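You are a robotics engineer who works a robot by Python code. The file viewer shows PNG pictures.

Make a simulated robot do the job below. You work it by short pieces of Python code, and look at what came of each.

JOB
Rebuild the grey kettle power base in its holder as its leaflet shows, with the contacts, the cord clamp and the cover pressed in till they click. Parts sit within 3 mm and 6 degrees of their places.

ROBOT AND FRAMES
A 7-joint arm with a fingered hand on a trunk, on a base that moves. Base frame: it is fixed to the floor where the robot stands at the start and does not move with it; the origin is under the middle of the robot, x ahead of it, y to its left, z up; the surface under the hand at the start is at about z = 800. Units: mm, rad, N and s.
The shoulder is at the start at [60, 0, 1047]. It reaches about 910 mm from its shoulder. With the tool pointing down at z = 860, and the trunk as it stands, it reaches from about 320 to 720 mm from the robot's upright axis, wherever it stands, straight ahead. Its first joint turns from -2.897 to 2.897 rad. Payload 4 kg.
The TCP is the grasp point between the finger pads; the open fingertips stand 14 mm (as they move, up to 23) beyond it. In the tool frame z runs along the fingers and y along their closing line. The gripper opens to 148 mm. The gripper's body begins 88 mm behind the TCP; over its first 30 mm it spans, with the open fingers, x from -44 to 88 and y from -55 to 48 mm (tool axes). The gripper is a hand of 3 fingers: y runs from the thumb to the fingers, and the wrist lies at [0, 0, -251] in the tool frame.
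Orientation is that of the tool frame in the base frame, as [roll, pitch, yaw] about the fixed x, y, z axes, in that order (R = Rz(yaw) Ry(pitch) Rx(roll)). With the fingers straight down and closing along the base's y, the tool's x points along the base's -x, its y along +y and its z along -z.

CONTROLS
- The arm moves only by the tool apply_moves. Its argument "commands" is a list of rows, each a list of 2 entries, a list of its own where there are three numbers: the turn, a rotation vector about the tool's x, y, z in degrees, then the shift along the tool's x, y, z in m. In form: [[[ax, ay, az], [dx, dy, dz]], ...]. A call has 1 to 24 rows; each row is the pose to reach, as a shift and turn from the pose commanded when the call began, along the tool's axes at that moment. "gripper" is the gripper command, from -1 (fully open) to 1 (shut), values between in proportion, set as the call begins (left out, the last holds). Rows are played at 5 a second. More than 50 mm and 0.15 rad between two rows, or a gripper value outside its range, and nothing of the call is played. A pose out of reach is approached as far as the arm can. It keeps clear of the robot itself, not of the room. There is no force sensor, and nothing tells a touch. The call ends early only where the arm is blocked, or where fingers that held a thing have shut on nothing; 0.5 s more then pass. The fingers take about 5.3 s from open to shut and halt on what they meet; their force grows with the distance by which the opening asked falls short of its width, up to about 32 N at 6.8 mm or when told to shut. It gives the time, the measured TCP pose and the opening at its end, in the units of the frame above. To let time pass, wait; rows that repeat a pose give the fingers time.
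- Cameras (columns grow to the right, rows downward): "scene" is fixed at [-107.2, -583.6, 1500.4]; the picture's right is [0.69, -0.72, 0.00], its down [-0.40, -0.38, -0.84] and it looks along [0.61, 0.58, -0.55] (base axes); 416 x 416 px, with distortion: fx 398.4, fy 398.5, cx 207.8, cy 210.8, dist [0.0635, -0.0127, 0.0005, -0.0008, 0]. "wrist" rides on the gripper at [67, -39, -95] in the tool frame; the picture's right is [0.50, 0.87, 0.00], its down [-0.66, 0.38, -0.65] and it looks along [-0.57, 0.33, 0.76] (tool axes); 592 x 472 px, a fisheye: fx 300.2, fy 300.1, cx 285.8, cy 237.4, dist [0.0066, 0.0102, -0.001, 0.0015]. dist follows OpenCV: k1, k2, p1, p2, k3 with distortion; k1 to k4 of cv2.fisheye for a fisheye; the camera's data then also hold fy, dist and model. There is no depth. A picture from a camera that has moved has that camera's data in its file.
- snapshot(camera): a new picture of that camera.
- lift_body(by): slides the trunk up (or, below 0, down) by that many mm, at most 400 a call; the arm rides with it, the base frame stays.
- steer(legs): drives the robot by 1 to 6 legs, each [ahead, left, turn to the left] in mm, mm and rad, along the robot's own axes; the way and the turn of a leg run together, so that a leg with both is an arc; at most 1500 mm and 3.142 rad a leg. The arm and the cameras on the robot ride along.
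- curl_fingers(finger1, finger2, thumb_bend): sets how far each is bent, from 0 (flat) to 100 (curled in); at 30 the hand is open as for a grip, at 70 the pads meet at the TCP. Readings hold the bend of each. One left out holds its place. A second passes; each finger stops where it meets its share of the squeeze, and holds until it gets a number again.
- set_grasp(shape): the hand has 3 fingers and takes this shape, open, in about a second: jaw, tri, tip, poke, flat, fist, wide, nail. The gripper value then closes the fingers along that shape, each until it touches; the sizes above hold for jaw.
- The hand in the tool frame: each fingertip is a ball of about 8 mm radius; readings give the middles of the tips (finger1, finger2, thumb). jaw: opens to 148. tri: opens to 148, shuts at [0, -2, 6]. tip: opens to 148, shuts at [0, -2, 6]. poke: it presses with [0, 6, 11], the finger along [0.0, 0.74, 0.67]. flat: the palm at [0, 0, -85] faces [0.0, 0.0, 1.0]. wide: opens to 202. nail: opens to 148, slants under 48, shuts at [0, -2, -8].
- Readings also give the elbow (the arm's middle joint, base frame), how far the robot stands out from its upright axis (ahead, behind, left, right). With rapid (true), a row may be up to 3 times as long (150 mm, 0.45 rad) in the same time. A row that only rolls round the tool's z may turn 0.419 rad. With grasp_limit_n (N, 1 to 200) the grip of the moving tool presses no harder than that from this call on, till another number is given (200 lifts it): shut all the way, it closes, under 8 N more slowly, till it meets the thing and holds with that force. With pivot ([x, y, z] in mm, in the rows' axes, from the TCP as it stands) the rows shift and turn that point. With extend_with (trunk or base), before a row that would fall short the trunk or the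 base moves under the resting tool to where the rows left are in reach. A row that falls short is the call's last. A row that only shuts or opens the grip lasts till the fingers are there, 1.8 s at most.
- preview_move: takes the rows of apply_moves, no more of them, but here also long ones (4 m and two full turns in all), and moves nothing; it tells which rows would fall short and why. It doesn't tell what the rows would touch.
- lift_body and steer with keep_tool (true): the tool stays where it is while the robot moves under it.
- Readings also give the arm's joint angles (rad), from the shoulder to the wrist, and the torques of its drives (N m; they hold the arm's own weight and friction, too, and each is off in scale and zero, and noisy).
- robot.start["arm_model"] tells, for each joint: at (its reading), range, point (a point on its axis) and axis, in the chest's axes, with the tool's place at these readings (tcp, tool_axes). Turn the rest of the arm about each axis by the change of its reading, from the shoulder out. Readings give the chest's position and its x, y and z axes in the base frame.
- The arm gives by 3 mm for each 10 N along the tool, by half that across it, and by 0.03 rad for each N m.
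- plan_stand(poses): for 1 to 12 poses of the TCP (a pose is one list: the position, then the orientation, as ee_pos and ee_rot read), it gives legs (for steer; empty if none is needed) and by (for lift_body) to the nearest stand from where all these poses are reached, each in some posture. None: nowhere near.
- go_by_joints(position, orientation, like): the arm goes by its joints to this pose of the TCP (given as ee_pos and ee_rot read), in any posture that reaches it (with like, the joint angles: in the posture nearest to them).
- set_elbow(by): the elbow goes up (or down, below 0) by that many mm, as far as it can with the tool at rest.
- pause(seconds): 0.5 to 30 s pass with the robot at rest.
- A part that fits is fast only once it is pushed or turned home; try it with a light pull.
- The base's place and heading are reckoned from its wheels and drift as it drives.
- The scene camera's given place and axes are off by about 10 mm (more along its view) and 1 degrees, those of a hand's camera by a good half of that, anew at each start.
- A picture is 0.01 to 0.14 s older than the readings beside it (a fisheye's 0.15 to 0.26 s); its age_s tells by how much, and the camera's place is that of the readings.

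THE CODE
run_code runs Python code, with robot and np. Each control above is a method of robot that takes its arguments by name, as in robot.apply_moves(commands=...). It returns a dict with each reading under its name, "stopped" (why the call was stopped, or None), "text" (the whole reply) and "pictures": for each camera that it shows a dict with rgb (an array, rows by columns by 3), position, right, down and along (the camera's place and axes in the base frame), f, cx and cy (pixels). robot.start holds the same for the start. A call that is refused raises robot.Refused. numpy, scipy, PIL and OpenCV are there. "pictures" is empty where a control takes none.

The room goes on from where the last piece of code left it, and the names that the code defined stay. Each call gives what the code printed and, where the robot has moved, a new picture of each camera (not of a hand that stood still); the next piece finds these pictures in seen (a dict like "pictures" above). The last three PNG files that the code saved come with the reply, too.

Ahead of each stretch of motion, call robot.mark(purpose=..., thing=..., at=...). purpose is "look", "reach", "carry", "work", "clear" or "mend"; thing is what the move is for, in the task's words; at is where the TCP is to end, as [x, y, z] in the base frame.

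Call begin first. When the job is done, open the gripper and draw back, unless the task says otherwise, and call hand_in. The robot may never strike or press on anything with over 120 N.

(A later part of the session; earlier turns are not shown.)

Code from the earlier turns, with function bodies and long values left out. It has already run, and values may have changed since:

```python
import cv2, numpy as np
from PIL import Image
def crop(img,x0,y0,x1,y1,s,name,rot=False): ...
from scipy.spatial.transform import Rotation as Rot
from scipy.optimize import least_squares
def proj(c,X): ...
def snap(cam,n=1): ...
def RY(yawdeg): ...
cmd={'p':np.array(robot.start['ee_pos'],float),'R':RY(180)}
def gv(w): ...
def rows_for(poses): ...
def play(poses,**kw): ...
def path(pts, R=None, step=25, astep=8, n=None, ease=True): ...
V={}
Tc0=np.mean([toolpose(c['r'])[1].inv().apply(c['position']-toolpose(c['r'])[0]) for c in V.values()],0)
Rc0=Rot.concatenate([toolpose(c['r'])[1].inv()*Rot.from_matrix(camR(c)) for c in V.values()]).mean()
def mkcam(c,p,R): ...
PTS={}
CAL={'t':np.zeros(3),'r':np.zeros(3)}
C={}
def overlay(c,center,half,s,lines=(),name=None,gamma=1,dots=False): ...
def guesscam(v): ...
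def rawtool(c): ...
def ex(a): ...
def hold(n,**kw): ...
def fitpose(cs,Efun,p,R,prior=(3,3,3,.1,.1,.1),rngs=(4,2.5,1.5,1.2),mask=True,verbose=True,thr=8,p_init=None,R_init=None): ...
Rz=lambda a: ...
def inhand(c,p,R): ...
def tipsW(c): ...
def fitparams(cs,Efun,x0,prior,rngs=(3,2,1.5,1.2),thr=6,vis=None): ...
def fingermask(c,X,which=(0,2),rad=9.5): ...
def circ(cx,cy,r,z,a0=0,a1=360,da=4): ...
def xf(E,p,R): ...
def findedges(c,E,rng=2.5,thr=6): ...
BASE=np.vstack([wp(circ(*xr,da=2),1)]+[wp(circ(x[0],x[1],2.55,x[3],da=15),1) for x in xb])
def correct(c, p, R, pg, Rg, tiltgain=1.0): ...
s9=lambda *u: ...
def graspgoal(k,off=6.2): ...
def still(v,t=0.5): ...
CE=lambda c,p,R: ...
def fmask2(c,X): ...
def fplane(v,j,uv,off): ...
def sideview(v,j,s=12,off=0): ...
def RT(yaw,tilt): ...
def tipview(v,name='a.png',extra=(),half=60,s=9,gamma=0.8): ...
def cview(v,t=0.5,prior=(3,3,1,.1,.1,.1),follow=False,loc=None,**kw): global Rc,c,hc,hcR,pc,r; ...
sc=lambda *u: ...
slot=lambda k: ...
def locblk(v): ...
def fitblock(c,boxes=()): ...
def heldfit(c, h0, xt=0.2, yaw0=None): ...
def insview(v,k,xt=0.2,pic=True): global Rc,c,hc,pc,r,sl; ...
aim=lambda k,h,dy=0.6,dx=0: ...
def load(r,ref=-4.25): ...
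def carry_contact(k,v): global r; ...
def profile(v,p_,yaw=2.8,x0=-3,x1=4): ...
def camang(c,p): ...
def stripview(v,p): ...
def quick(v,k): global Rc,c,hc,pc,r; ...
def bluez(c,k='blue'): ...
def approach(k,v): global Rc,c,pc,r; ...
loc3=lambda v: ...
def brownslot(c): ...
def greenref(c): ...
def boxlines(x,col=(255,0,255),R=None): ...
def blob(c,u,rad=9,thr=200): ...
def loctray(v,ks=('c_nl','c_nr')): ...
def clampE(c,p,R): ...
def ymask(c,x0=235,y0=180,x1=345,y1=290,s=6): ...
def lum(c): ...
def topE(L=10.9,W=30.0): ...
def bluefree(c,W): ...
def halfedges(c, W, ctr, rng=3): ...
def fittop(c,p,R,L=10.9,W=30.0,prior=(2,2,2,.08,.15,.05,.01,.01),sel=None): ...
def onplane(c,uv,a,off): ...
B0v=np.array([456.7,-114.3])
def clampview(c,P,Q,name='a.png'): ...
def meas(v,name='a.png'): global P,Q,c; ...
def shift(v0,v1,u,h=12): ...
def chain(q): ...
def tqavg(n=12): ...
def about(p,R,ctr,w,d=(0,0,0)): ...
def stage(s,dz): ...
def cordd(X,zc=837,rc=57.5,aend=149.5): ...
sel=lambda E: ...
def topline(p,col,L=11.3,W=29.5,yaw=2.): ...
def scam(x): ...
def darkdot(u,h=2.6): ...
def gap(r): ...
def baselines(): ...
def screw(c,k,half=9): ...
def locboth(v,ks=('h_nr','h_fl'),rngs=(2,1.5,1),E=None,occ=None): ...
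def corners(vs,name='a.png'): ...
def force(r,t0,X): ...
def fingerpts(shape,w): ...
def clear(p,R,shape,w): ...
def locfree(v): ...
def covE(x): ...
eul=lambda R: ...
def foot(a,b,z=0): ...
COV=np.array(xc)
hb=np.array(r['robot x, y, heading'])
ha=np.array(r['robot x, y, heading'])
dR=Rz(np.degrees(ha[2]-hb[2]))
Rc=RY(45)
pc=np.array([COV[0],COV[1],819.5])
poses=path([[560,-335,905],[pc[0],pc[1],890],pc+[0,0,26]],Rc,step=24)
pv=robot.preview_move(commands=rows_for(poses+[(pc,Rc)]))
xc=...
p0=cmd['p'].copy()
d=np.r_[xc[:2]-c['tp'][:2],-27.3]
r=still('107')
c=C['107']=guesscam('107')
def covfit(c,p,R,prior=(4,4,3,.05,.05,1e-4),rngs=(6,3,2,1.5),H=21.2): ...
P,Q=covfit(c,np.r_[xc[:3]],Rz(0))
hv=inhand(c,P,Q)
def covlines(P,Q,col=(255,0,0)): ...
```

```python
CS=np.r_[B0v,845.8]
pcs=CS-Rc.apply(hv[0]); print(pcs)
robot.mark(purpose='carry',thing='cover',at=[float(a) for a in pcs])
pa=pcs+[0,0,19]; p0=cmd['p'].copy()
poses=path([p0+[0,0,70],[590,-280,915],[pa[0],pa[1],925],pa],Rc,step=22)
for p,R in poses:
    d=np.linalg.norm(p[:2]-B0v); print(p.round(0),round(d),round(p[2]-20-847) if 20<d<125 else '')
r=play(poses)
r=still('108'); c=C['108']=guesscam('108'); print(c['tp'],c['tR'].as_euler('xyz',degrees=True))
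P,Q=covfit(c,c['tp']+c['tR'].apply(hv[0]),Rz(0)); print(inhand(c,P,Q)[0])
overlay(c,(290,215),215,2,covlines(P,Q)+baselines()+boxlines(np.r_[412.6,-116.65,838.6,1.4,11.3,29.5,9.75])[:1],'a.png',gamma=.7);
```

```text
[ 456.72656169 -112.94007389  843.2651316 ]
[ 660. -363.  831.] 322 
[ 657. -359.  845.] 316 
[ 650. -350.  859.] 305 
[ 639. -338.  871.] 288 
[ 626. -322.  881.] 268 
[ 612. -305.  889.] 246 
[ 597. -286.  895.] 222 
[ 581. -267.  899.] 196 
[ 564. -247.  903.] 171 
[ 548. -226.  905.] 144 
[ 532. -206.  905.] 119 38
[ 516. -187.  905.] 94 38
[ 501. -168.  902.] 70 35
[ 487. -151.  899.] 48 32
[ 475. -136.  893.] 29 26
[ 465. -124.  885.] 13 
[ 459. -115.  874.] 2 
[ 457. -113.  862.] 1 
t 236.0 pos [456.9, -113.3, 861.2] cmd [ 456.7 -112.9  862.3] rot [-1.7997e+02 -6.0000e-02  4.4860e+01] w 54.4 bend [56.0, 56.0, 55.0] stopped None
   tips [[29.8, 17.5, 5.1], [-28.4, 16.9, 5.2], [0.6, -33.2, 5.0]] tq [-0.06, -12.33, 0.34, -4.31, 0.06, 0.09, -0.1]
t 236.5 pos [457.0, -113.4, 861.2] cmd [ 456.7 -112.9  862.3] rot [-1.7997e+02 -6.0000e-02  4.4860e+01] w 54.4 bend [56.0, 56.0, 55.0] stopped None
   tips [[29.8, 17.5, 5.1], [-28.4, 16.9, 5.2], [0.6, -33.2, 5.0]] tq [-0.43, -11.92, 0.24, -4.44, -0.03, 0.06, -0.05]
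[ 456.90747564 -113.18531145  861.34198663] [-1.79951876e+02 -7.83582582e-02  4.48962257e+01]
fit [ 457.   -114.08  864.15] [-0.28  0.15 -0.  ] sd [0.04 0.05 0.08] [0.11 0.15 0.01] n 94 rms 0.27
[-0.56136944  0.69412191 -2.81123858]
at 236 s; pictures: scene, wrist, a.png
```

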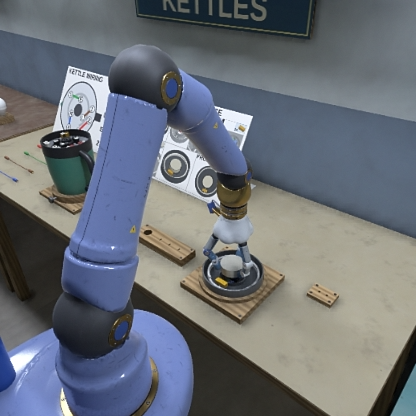

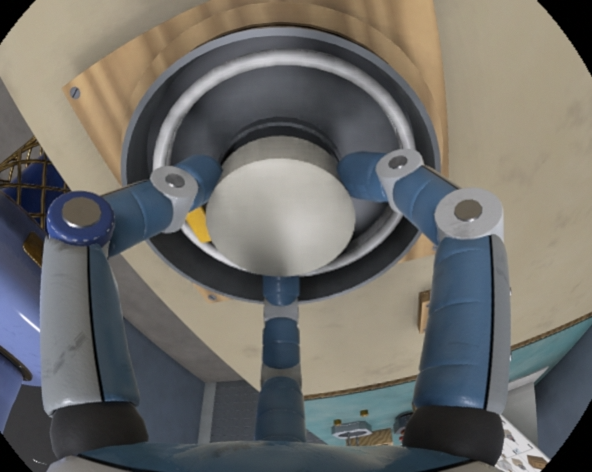

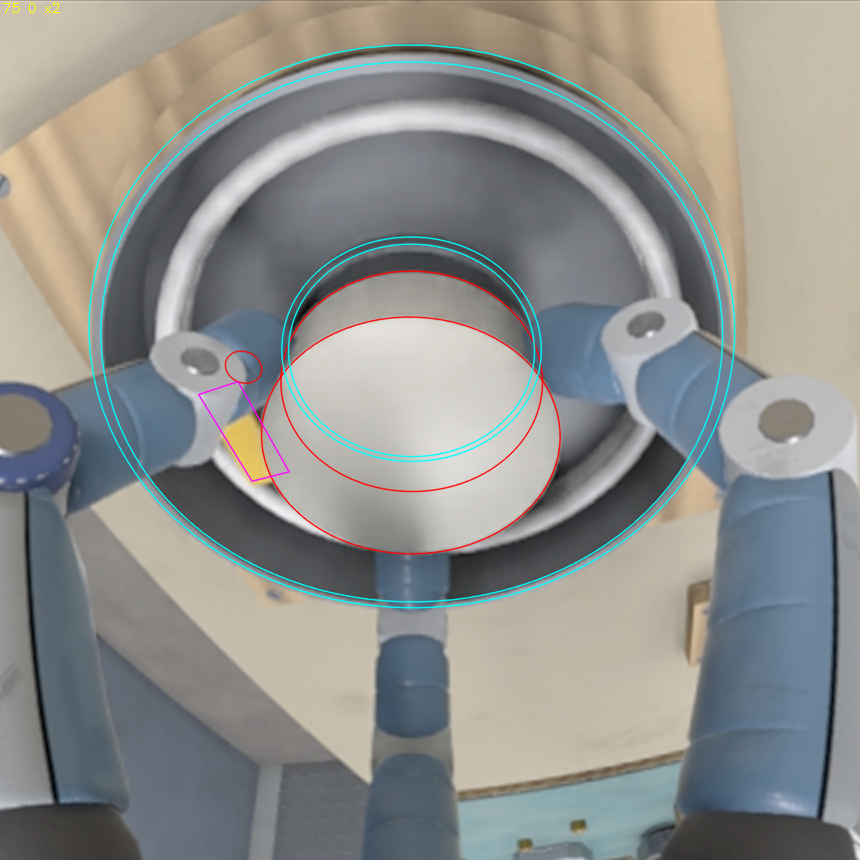

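```python
print(np.unique(np.c_[np.linalg.norm(BASE[:180,:2]-B0v,axis=1).round(0),BASE[:180,2].round(1),BASE[:180,6]],axis=0))
OFF=np.r_[1.6*ex(75)[:2],0]
def covocc(c,X,P):
    ok=np.ones(len(X),bool); o=c['position']
    for z in np.linspace(P[2]-21.2,P[2],6):
        t=(z-o[2])/(X[:,2]-o[2]); q=o[:2]+t[:,None]*(X[:,:2]-o[:2]); ok&=~((t<1)&(np.linalg.norm(q-P[:2],axis=1)<30.6))
    return ok
def loccov(v,rngs=(3,2,1.2,1),sp=(3,3,.7),sr=(1.5,1.5,1.5),draw='a.png'):
    global P,Q,c
    p0,R0=rawtool(V[v]); p0=p0+OFF; E=BASE[:180]
    def cam(x):
        p=p0+x[:3];R=Rot.from_rotvec(x[3:]/1000)*R0
        c=mkcam(V[v],p+R.apply(Tc0+CAL['t']),R*Rc0*Rot.from_rotvec(CAL['r']/1000)); c['tp']=p;c['tR']=R; return c
    x=np.zeros(6)
    for rng in rngs:
        c=cam(x); q,n,ok=findedges(c,E,rng,12); ok&=fingermask(c,E[:,:3],(0,1,2))&covocc(c,E[:,:3],c['tp']+c['tR'].apply(hv[0]))
        def f(x):
            e=((proj(cam(x),E[ok,:3])-q[ok])*n[ok]).sum(1)/0.4
            return np.r_[e/(1+(e/rng)**2)**.4,x[:3]/np.array(sp),x[3:]/np.array(sr)]
        o=least_squares(f,x);x=o.x
    C[v]=c=cam(x)
    print('view',v,'tool',c['tp'].round(2),c['tR'].as_euler('xyz',degrees=True).round(2),'tp-cmd',(c['tp']-V[v]['cmd']['p']).round(2),'d',x.round(1),'n',ok.sum(),'rms',(0.4*np.sqrt(np.mean(o.fun[:-6]**2))).round(2))
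    P,Q=covfit(c,c['tp']+c['tR'].apply(hv[0]),Rz(0),rngs=(4,2,1.5,1.2)); print('   inhand',inhand(c,P,Q)[0].round(2),'bottom off',(P+Q.apply([0,0,-21.2])-np.r_[B0v,0]).round(2))
    if draw: overlay(c,(283,168),165,3,covlines(P,Q)+baselines()[1:],draw,gamma=.6,dots=True)
    return x
x=loccov('108'); OFF[:2]+=x[:2]; print(OFF); hv=inhand(c,P,Q)
```

```text
[[ 71.  847.1   1. ]]
view 108 tool [ 457.5  -111.55  861.56] [ 1.7997e+02 -1.0000e-01  4.4900e+01] tp-cmd [ 0.77  1.39 -0.7 ] d [ 0.3 -0.1  0.1 -0.8 -1.2  0. ] n 129 rms 0.09
fit [ 457.59 -112.45  864.35] [-0.35  0.05 -0.  ] sd [0.04 0.05 0.08] [0.11 0.16 0.01] n 95 rms 0.23
   inhand [-0.57  0.71 -2.79] bottom off [  0.87   1.72 843.15]
[0.6852198  1.41971417 0.        ]
at 236 s; pictures: a.png
```

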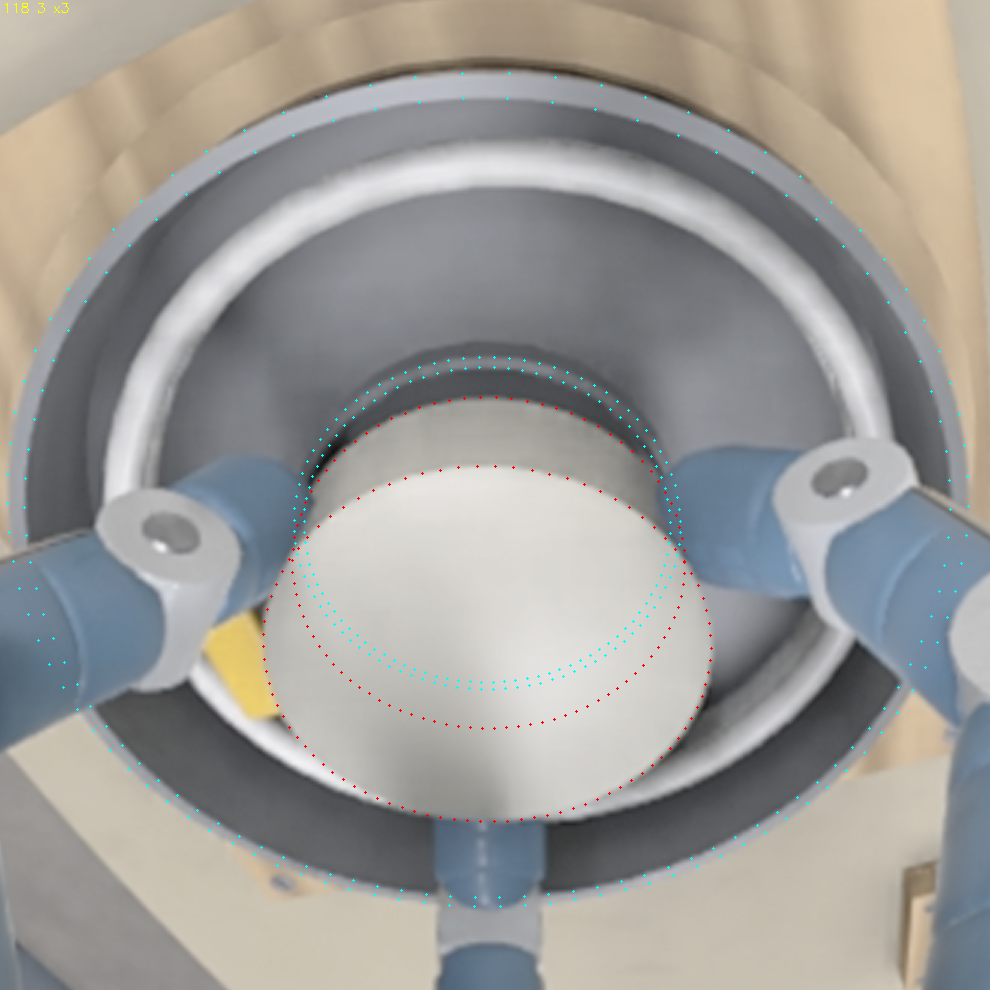

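```python
tq1=np.mean([[-0.06, -12.33, 0.34, -4.31, 0.06, 0.09, -0.1],[-0.43, -11.92, 0.24, -4.44, -0.03, 0.06, -0.05]],0)
p1,R1=correct(c,P,Q,np.r_[B0v,830.2+21.2],Rz(0),tiltgain=0.6); p0=cmd['p'].copy(); d=p1-p0
r=play([(p0+d*[a,a,b],R1) for a,b in ((.6,.15),(1,.45),(1,.8),(1,1))])
r=still('109'); x=loccov('109'); print('F',force(r,tq1,CS))
```

```text
t 237.7 pos [454.0, -115.5, 848.3] cmd [ 455.8 -114.8  849.3] rot [-1.7997e+02 -6.0000e-02  4.4860e+01] w 54.4 bend [56.0, 56.0, 55.0] stopped None
   tips [[29.8, 17.5, 5.1], [-28.4, 16.9, 5.2], [0.6, -33.2, 5.0]] tq [-0.37, -12.03, 0.1, -4.18, 0.0, 0.07, -0.04]
t 238.2 pos [454.0, -115.5, 848.3] cmd [ 455.8 -114.8  849.3] rot [-1.7997e+02 -6.0000e-02  4.4860e+01] w 54.5 bend [56.0, 56.0, 55.0] stopped None
   tips [[29.8, 17.5, 5.1], [-28.4, 16.9, 5.2], [0.6, -33.2, 5.0]] tq [-0.41, -12.02, 0.27, -4.33, 0.02, 0.08, -0.03]
view 109 tool [ 455.34 -113.39  847.93] [ 1.7995e+02 -1.1000e-01  4.4880e+01] tp-cmd [-0.5   1.39 -1.38] d [ 0.6  0.3 -0.4 -1.1 -1.5  0. ] n 132 rms 0.09
fit [ 455.35 -114.02  850.76] [-0.54 -0.03  0.  ] sd [0.04 0.05 0.08] [0.11 0.14 0.01] n 98 rms 0.17
   inhand [-0.43  0.46 -2.83] bottom off [-1.3400e+00  8.0000e-02  8.2956e+02]
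F [ 0.2 -0.1 -0.2]
at 238 s; pictures: scene, wrist, a.png
```

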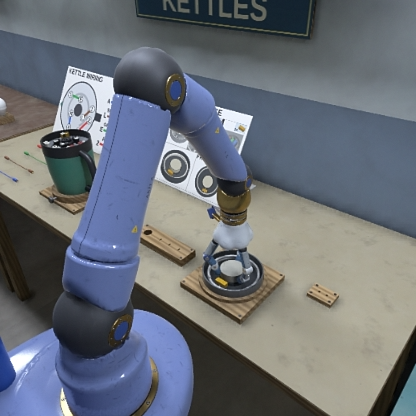

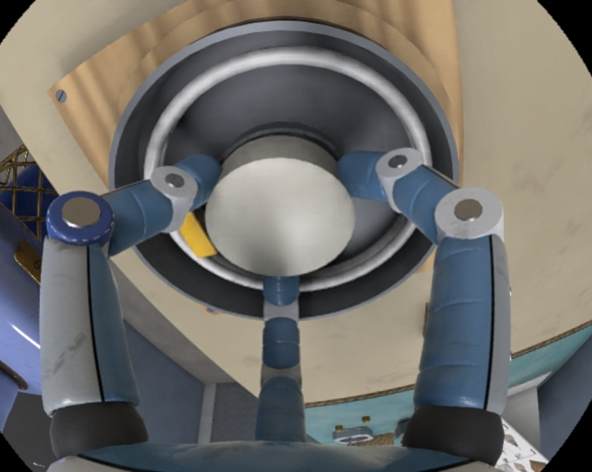

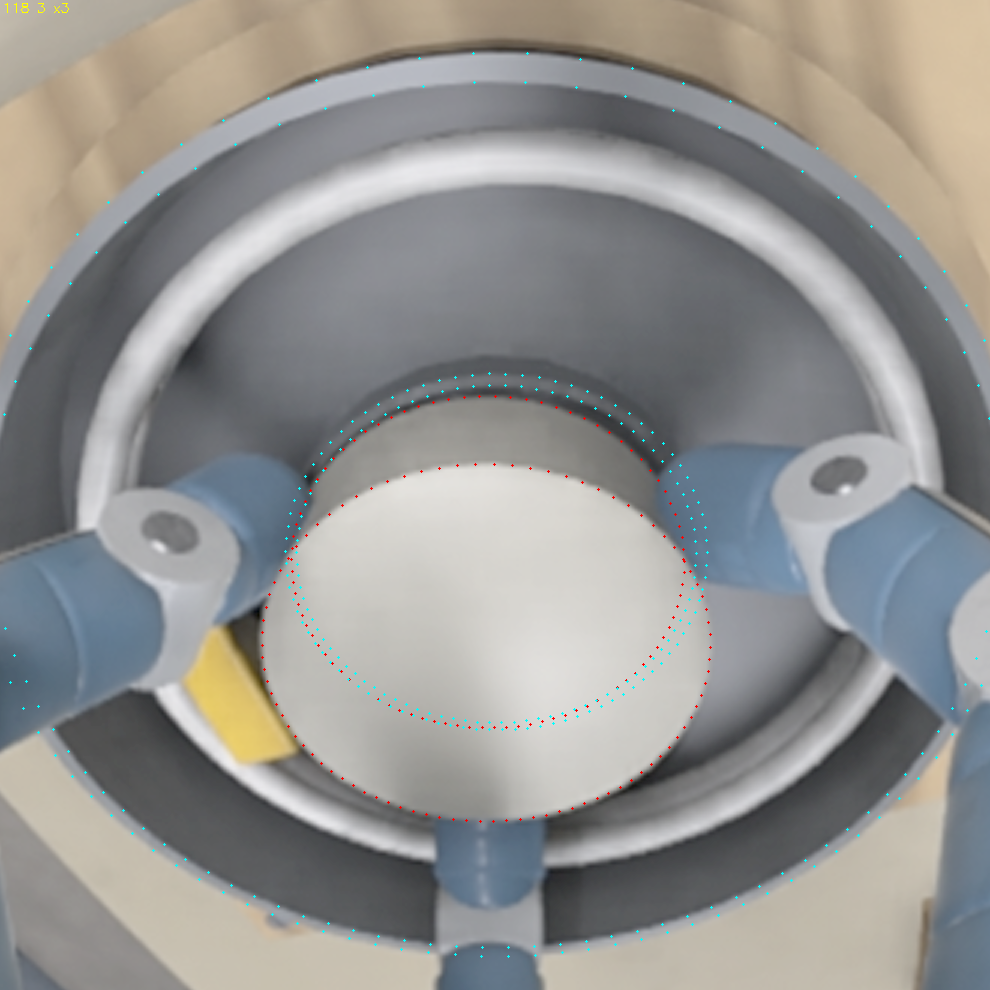

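```python
p0=cmd['p'].copy(); R1=Rot.from_rotvec(np.radians([0.3,0,0]))*cmd['R']
r=play([(p0+d,R1) for d in ([0.7,0,0],[0.9,0,-0.3],[0.9,0,-0.8])])
r=still('110'); x=loccov('110'); print('F',force(r,tq1,CS))
```

```text
t 239.0 pos [456.4, -114.0, 846.5] cmd [ 456.7 -114.8  848.5] rot [-179.45   -0.57   44.86] w 54.5 bend [56.0, 56.0, 55.0] stopped None
   tips [[29.8, 17.5, 5.1], [-28.4, 16.9, 5.2], [0.6, -33.2, 5.0]] tq [-0.3, -11.88, 0.26, -4.17, 0.04, 0.02, -0.05]
t 239.5 pos [456.4, -114.0, 846.7] cmd [ 456.7 -114.8  848.5] rot [-179.45   -0.57   44.86] w 54.5 bend [56.0, 56.0, 55.0] stopped None
   tips [[29.8, 17.5, 5.1], [-28.4, 16.9, 5.2], [0.6, -33.2, 5.0]] tq [-0.4, -12.15, 0.29, -4.29, 0.01, 0.06, -0.05]
view 110 tool [ 456.96 -113.32  846.34] [-179.54   -0.62   44.91] tp-cmd [ 0.23  1.46 -2.18] d [ 0.  -0.7 -0.5 -0.8 -1.4 -0. ] n 132 rms 0.1
fit [ 456.95 -114.02  849.11] [0.08 0.1  0.  ] sd [0.04 0.05 0.08] [0.12 0.15 0.01] n 98 rms 0.22
   inhand [-0.48  0.47 -2.78] bottom off [2.1000e-01 3.1000e-01 8.2791e+02]
F [ 0.1 -0.1 -0.1]
at 240 s; pictures: scene, wrist, a.png
```

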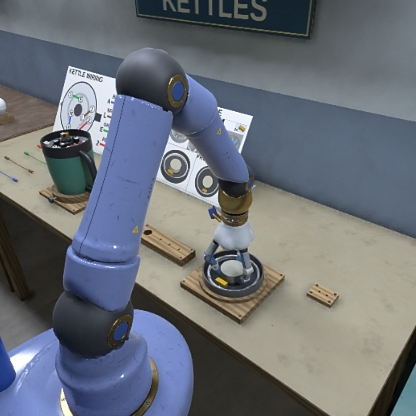

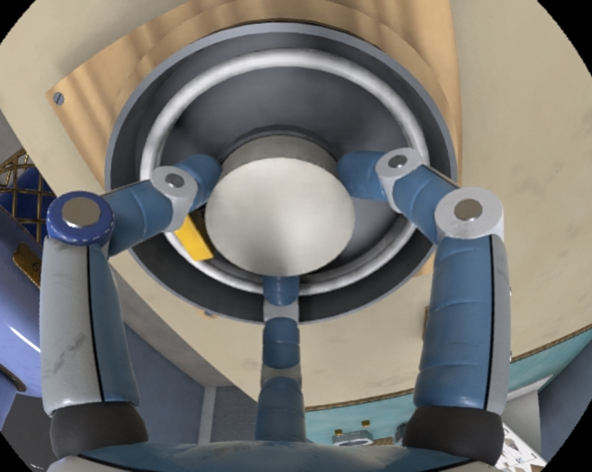

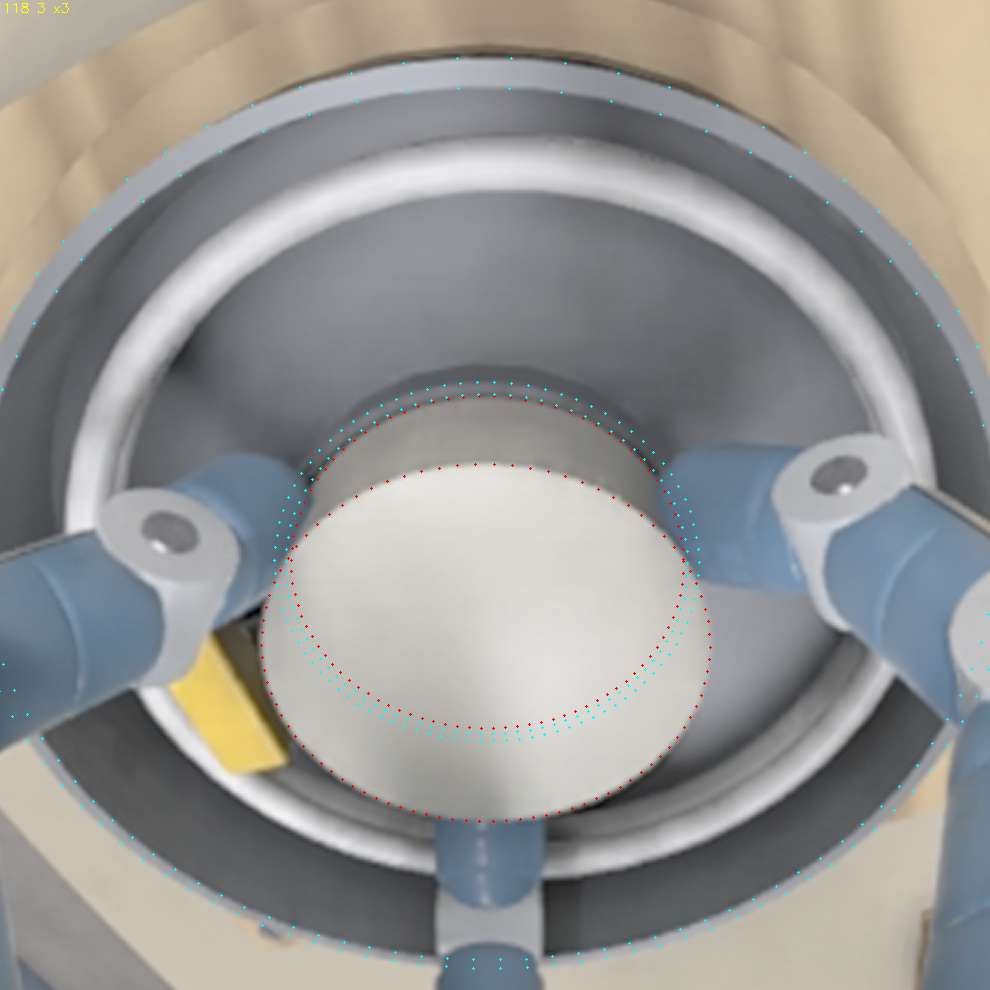

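```python
p0=cmd['p'].copy()
robot.mark(purpose='work',thing='cover',at=[456.7,-114.8,841.])
r=play([(p0+d,R1) for d in ([0,0,-1.2],[0,0,-2.5],[0,0,-3.8])])
r=still('111'); x=loccov('111'); print('F',force(r,tq1,CS))
```

```text
t 240.4 pos [456.7, -114.3, 844.9] cmd [ 456.7 -114.8  844.7] rot [-179.45   -0.57   44.86] w 54.5 bend [56.0, 56.0, 55.0] stopped None
   tips [[29.8, 17.5, 5.1], [-28.4, 16.9, 5.2], [0.6, -33.2, 5.0]] tq [-0.63, -12.17, 0.24, -4.33, 0.04, 0.01, -0.06]
t 240.9 pos [456.8, -114.3, 844.7] cmd [ 456.7 -114.8  844.7] rot [-179.45   -0.57   44.86] w 54.9 bend [56.0, 56.0, 55.0] stopped None
   tips [[29.8, 17.5, 5.1], [-30.7, 16.5, 5.4], [0.6, -33.2, 5.0]] tq [-0.63, -11.78, 0.37, -4.17, 0.06, 0.02, -0.03]
view 111 tool [ 456.82 -113.77  844.27] [-179.55   -0.58   44.89] tp-cmd [ 0.09  1.   -0.45] d [-0.6 -1.  -0.4 -1.4 -1.9  0. ] n 130 rms 0.1
fit [ 456.66 -114.28  847.24] [0.32 0.05 0.  ] sd [0.04 0.07 0.1 ] [0.13 0.14 0.01] n 89 rms 0.23
   inhand [-0.45  0.22 -2.97] bottom off [-6.0000e-02  1.4000e-01  8.2604e+02]
F [ 0.1 -0.2  0.5]
at 241 s; pictures: scene, wrist, a.png
```

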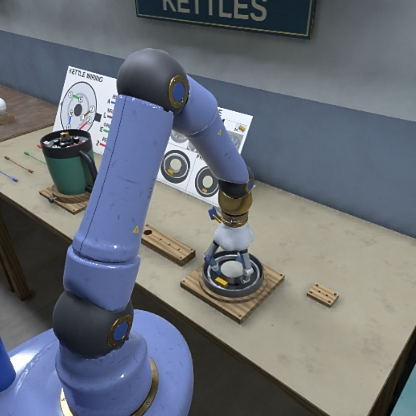

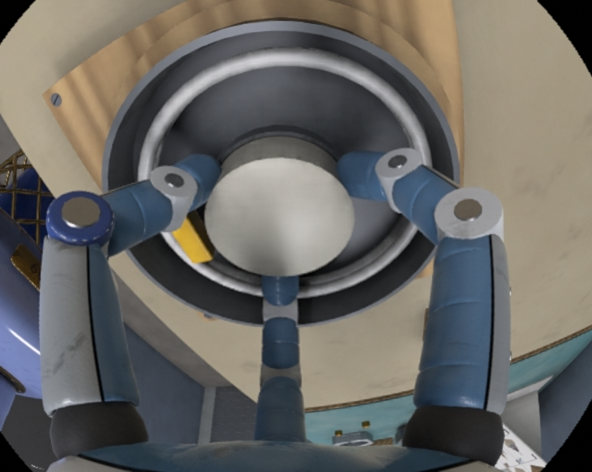

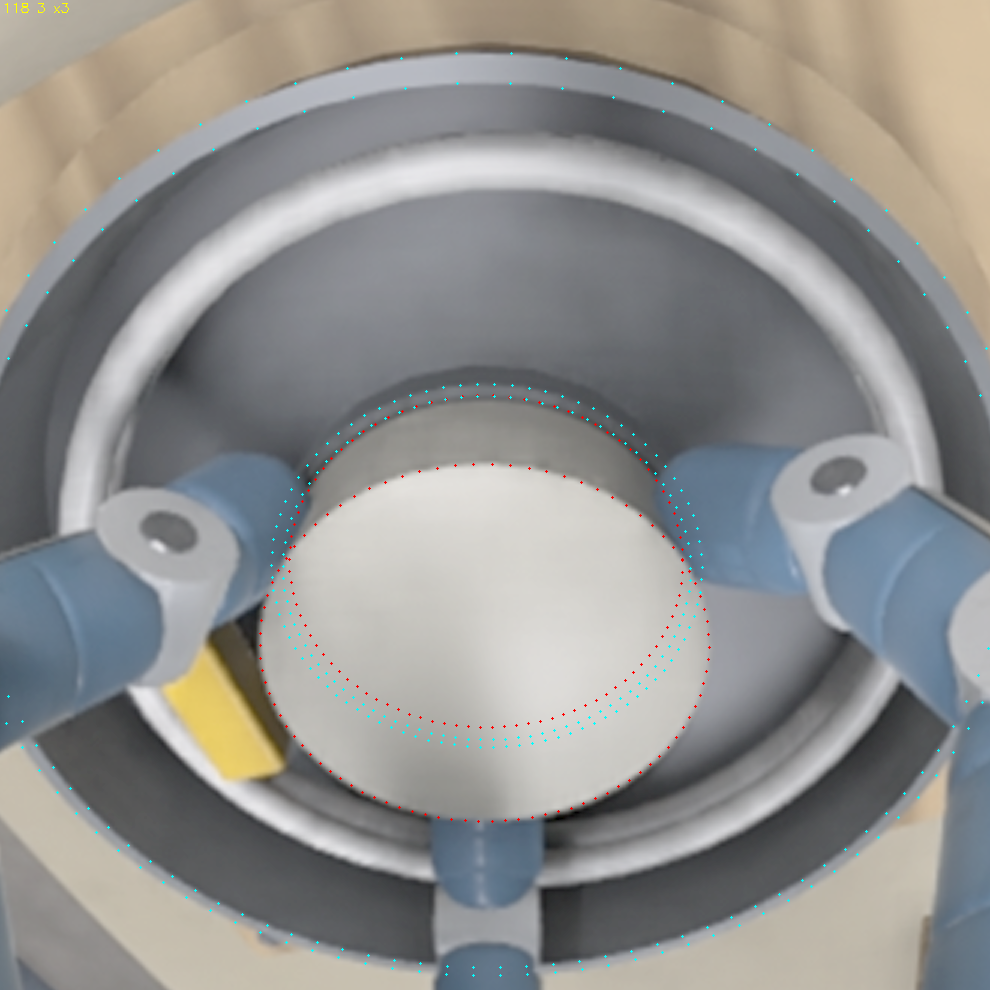

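```python
p0=cmd['p'].copy()
r=play([(p0+d,R1) for d in ([0,0,-1.4],[0,0,-2.8],[0,0,-4.2])],grasp_limit_n=24)
r=still('112'); x=loccov('112'); print('F',force(r,tq1,CS),[t.round(1) for t in tipsW(c)])
```

```text
t 241.6 pos [455.0, -115.4, 842.6] cmd [ 456.7 -114.8  840.5] rot [-179.56   -0.46   44.86] w 55.0 bend [56.0, 57.0, 55.0] stopped None
   tips [[29.8, 17.5, 5.1], [-28.9, 15.8, 4.8], [0.6, -33.2, 5.0]] tq [-1.11, -8.49, 0.3, -2.57, 0.05, -0.12, -0.02]
t 242.1 pos [455.0, -115.5, 842.2] cmd [ 456.7 -114.8  840.5] rot [-179.97   -0.29   44.81] w 54.9 bend [56.0, 57.0, 55.0] stopped None
   tips [[30.1, 16.6, 5.7], [-28.9, 15.8, 4.8], [0.6, -33.2, 5.0]] tq [-0.18, -9.21, 0.45, -2.3, 0.16, -0.16, -0.1]
view 112 tool [ 456.74 -114.36  842.29] [-179.94   -0.24   44.83] tp-cmd [0.01 0.41 1.77] d [ 1.  -0.6 -0.3 -0.4  0.   0. ] n 131 rms 0.11
fit [ 456.56 -114.57  845.37] [-0.43  0.06 -0.  ] sd [0.04 0.05 0.08] [0.12 0.14 0.01] n 93 rms 0.18
   inhand [-0.26  0.01 -3.08] bottom off [-1.7000e-01 -4.3000e-01  8.2417e+02]
F [-0.6  2.   7.4] [array([ 489.8, -104.9,  836.7]), array([ 447.4, -145.9,  837.4]), array([433.8, -90.4, 837.3])]
at 242 s; pictures: scene, wrist, a.png
```

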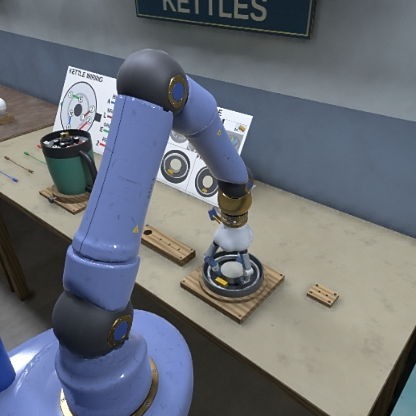

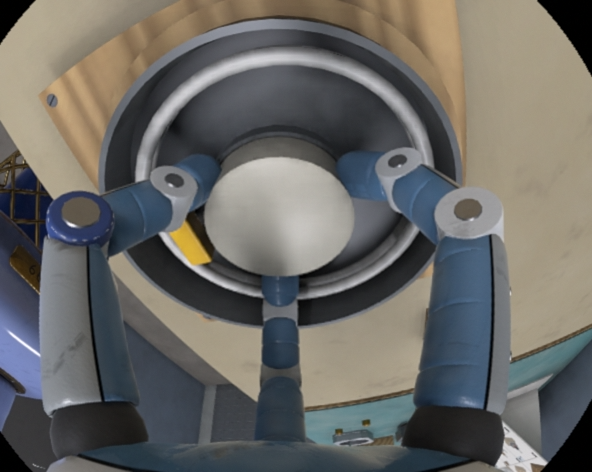

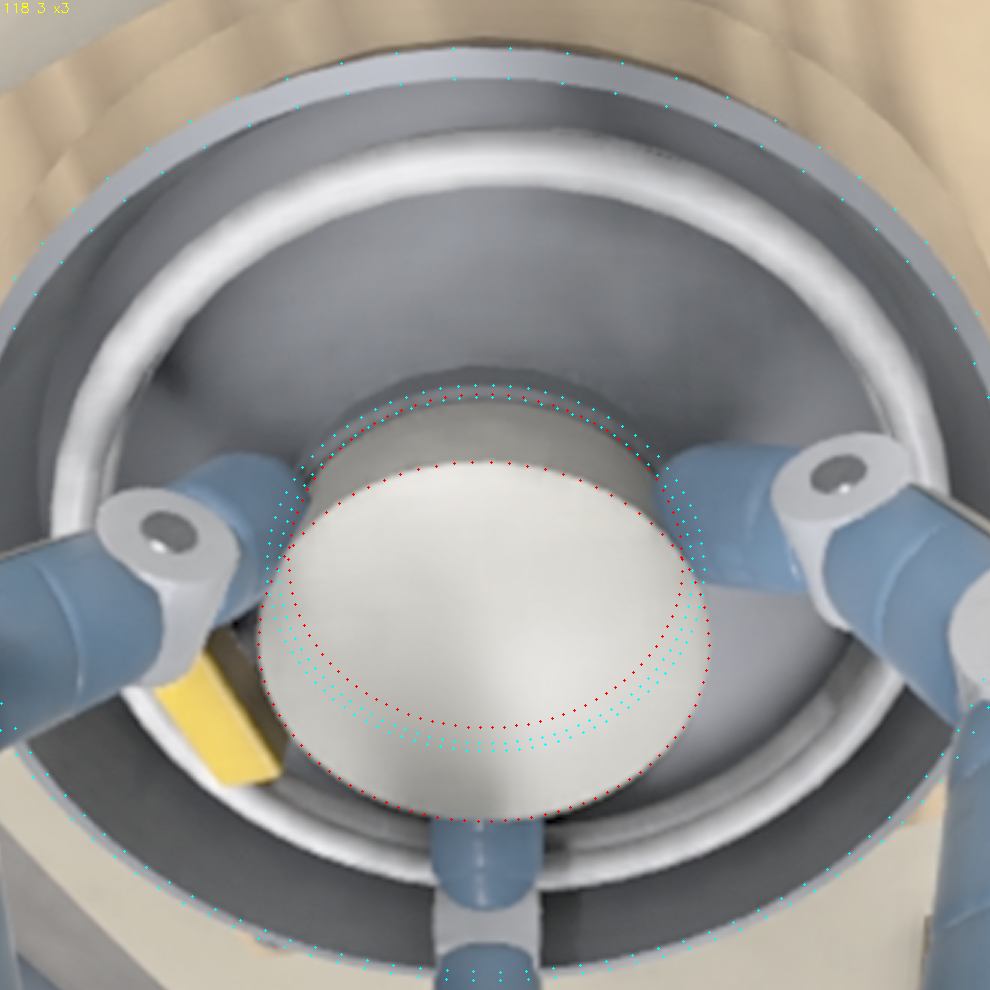

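```python
p0=cmd['p'].copy()
r=play([(p0+d,R1) for d in ([0,0.1,-1.4],[0,0.2,-2.8],[0,0.3,-4.2])])
r=still('113'); x=loccov('113'); print('F',force(r,tq1,CS),[t.round(1) for t in tipsW(c)])
```

```text
t 243.1 pos [456.6, -115.9, 842.5] cmd [ 456.7 -114.5  836.3] rot [179.97  -0.29  44.86] w 55.2 bend [56.0, 57.0, 55.0] stopped None
   tips [[30.1, 16.6, 5.7], [-28.4, 16.7, 4.1], [0.6, -33.2, 5.0]] tq [-0.75, -5.28, 0.68, -0.46, 0.26, -0.33, -0.03]
t 243.6 pos [456.6, -115.8, 842.5] cmd [ 456.7 -114.5  836.3] rot [ 1.7985e+02 -1.7000e-01  4.4860e+01] w 55.2 bend [56.0, 57.0, 55.0] stopped None
   tips [[30.3, 16.7, 4.5], [-28.4, 16.7, 4.1], [0.6, -33.2, 5.0]] tq [-0.7, -4.95, 0.72, -0.54, 0.26, -0.38, -0.03]
view 113 tool [ 456.77 -114.31  842.  ] [179.89  -0.21  44.89] tp-cmd [0.03 0.16 5.68] d [-0.4 -0.2 -0.3  0.1 -0.3 -0. ] n 132 rms 0.1
fit [ 456.57 -114.57  845.37] [-0.42  0.04 -0.  ] sd [0.04 0.06 0.09] [0.12 0.14 0.01] n 91 rms 0.19
   inhand [-0.31  0.04 -3.37] bottom off [-1.5000e-01 -4.2000e-01  8.2417e+02]
F [-0.9  3.6 14.4] [array([ 490. , -104.8,  837.6]), array([ 448.5, -146.2,  837.8]), array([433.8, -90.4, 836.9])]
at 244 s; pictures: scene, wrist, a.png
```

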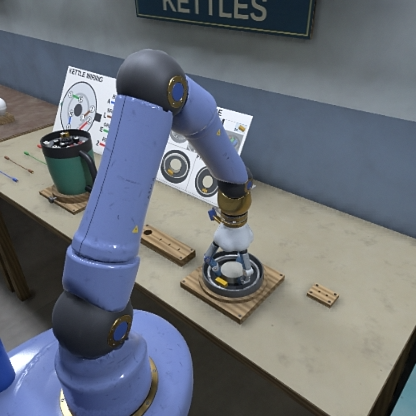

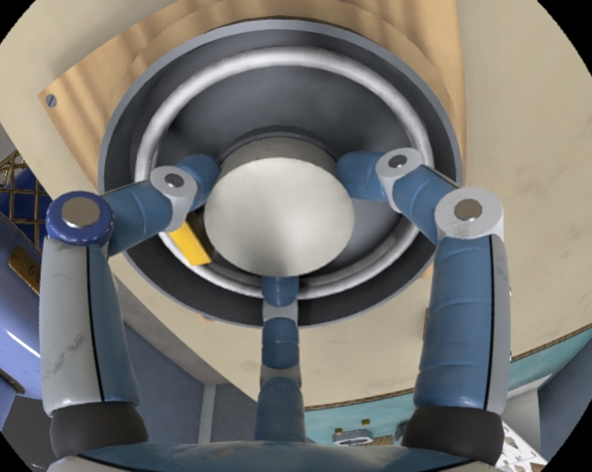

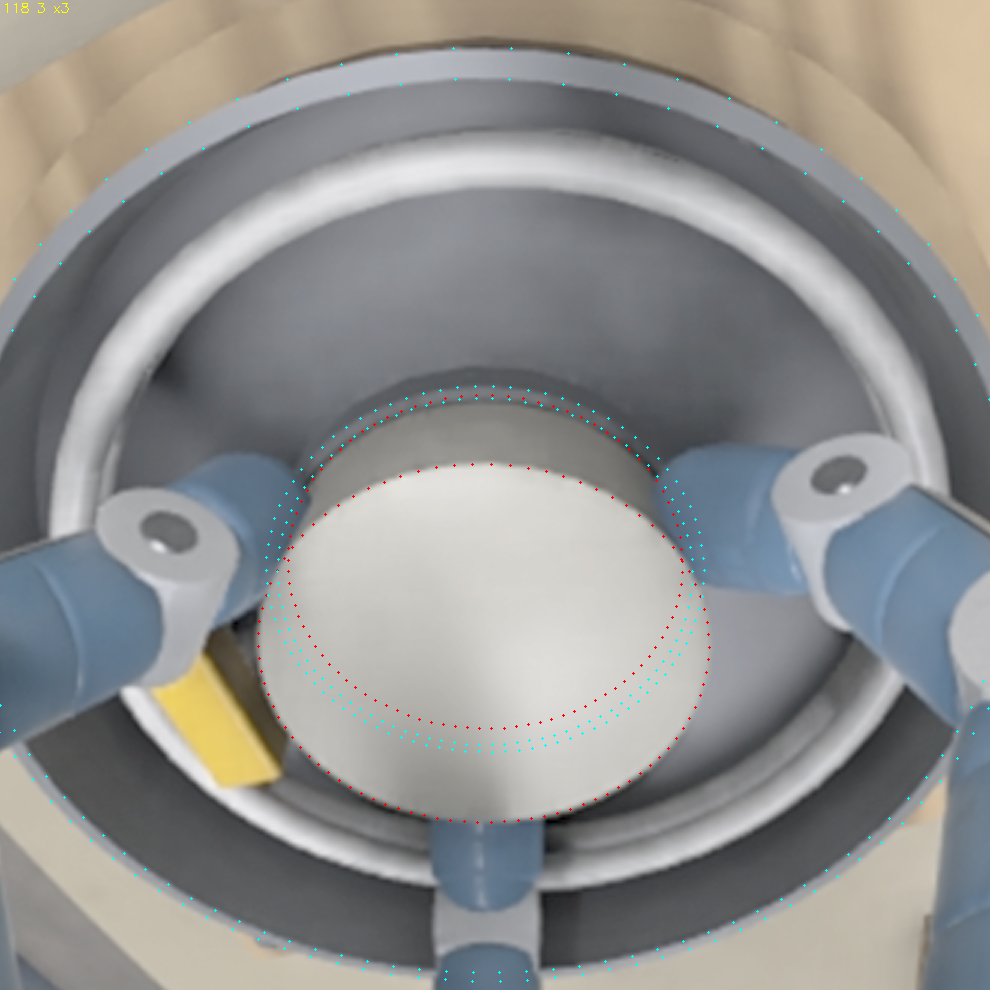

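```python
p0=cmd['p'].copy()
r=play([(p0+d,R1) for d in ([0,-0.1,2.5],[0,-0.3,5.5],[0,-0.4,8],[0,-0.4,9.8])])
r=still('114',1.0); print('F',force(r,tq1,CS))
for nm,u,h in (('holder screw',(52,102),10),('rim',(280,24),14),('clamp',(198,255),14),('cover',(280,158),20)): print(nm,shift('113','114',u,h))
Image.fromarray(np.hstack([V['113']['rgb'][:340,20:500],V['114']['rgb'][:340,20:500]])).save('b.png')
d=np.clip(128+2*(V['114']['rgb'].astype(float)-V['113']['rgb']),0,255).astype(np.uint8); Image.fromarray(d).resize((1184,944)).save('c.png')
```

```text
t 244.7 pos [456.2, -113.8, 845.0] cmd [ 456.7 -114.9  846.1] rot [-179.79   -0.4    44.86] w 54.6 bend [56.0, 56.0, 55.0] stopped None
   tips [[28.8, 17.0, 4.7], [-28.9, 17.0, 5.3], [0.6, -33.2, 5.0]] tq [-0.07, -13.21, 0.48, -4.27, 0.08, -0.02, -0.08]
t 245.7 pos [456.2, -113.8, 844.9] cmd [ 456.7 -114.9  846.1] rot [-179.51   -0.46   44.92] w 54.6 bend [56.0, 56.0, 55.0] stopped None
   tips [[28.8, 17.0, 4.7], [-28.9, 17.0, 5.3], [0.6, -33.2, 5.0]] tq [-0.45, -12.69, 0.29, -4.58, 0.0, 0.06, -0.04]
F [ 0.1 -0.4 -1.2]
holder screw [ 4.1  -0.85]
rim [1.32 1.15]
clamp [ 0.57 -1.05]
cover [0.93 0.62]
at 246 s; pictures: scene, wrist, b.png, c.png
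```

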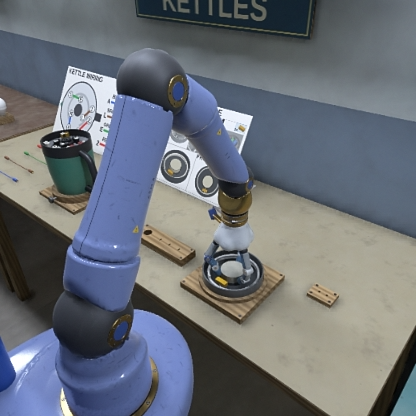

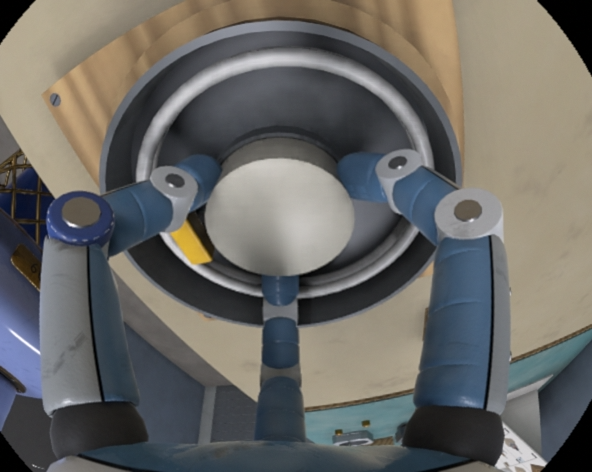

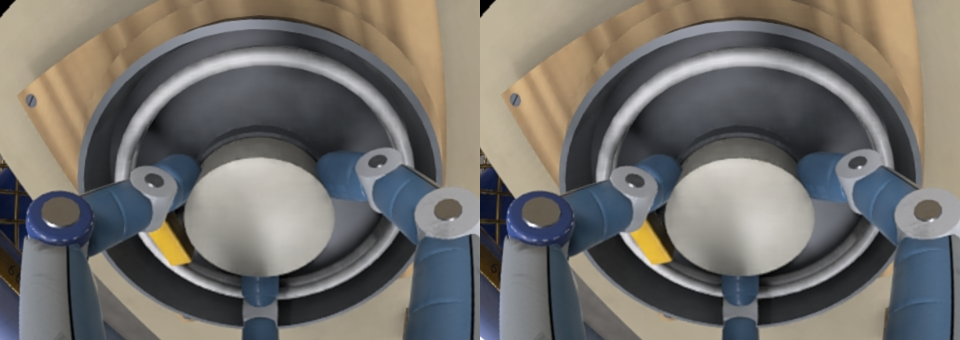

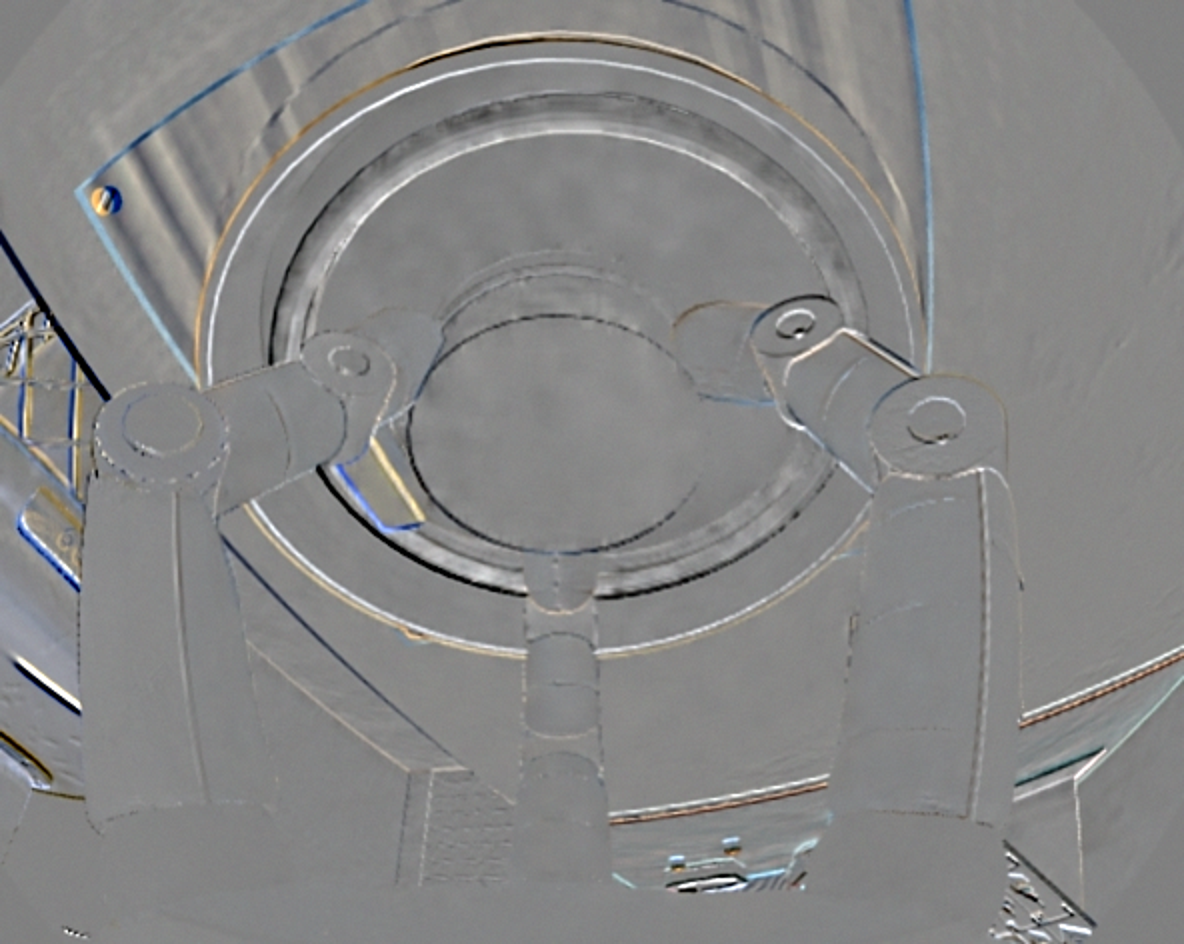

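```python
OFF[2]=-2.2; x=loccov('114',sp=(3,3,5),sr=(10,10,1.5),draw=None); OFF[2]=0
if P[2]<845.9:
    p0=cmd['p'].copy()
    r=play([(p0+d,R1) for d in ([0,0,-1.5],[0,0,-3.0],[0,0,-4.2])]); print('F',force(r,tq1,CS))
    robot.mark(purpose='clear',thing='cover',at=[440.,-130.,975.])
    r=hold(1,gripper=gv(70))
    if r['grip_width']>65:
        p0=cmd['p'].copy()
        r=play(path([p0+[0,0,60],p0+[0,0,100],[440,-130,975]],R1,step=20))
        r=still('115'); c=C['115']=guesscam('115')
        Image.fromarray(c['rgb']).resize((1184,944),Image.BICUBIC).save('a.png')
        s=snap('scene',6); crop(s['rgb'],0,0,416,416,2.4,'b.png')
```

```text
view 114 tool [ 456.72 -113.87  842.61] [179.84   0.19  44.92] tp-cmd [-0.02  1.01 -3.51] d [ -0.3  -1.7  -0.1 -15.8  -0.1  -0. ] n 132 rms 0.1
fit [ 456.53 -114.57  845.35] [-0.45  0.   -0.  ] sd [0.04 0.06 0.09] [0.12 0.15 0.01] n 90 rms 0.2
   inhand [-0.64  0.37 -2.73] bottom off [-1.7000e-01 -4.4000e-01  8.2415e+02]
t 246.4 pos [455.4, -115.4, 842.9] cmd [ 456.7 -114.9  841.9] rot [-1.7985e+02 -1.7000e-01  4.4810e+01] w 54.7 bend [56.0, 57.0, 55.0] stopped None
   tips [[29.7, 17.8, 4.5], [-28.8, 16.4, 5.1], [0.6, -33.2, 5.0]] tq [-0.88, -9.41, 0.25, -2.95, 0.02, -0.2, -0.07]
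F [-0.6  1.5  5.3]
t 247.6 pos [456.5, -115.3, 840.2] cmd [ 456.7 -114.9  841.9] rot [-179.68   -0.34   44.98] w 72.7 bend [51.0, 51.0, 50.0] stopped None
   tips [[36.7, 21.4, 4.9], [-37.9, 21.8, 6.1], [-0.2, -43.8, 5.2]] tq [-0.26, -12.4, 0.29, -4.05, 0.04, 0.0, -0.08]
t 249.5 pos [440.1, -129.4, 973.9] cmd [ 440. -130.  975.] rot [-179.68   -0.57   44.98] w 71.1 bend [51.0, 51.0, 50.0] stopped None
   tips [[37.5, 21.8, 6.1], [-37.0, 21.9, 6.8], [0.3, -43.1, 5.4]] tq [-0.52, -8.98, 0.39, -5.81, -0.02, 0.14, -0.01]
t 250.0 pos [440.0, -129.3, 973.6] cmd [ 440. -130.  975.] rot [-179.68   -0.46   44.98] w 71.1 bend [51.0, 51.0, 50.0] stopped None
   tips [[37.5, 21.8, 6.1], [-37.0, 21.9, 6.8], [0.3, -43.1, 5.4]] tq [-0.39, -9.0, 0.3, -5.65, 0.0, 0.04, -0.06]
at 250 s; pictures: scene, wrist, a.png, b.png
```

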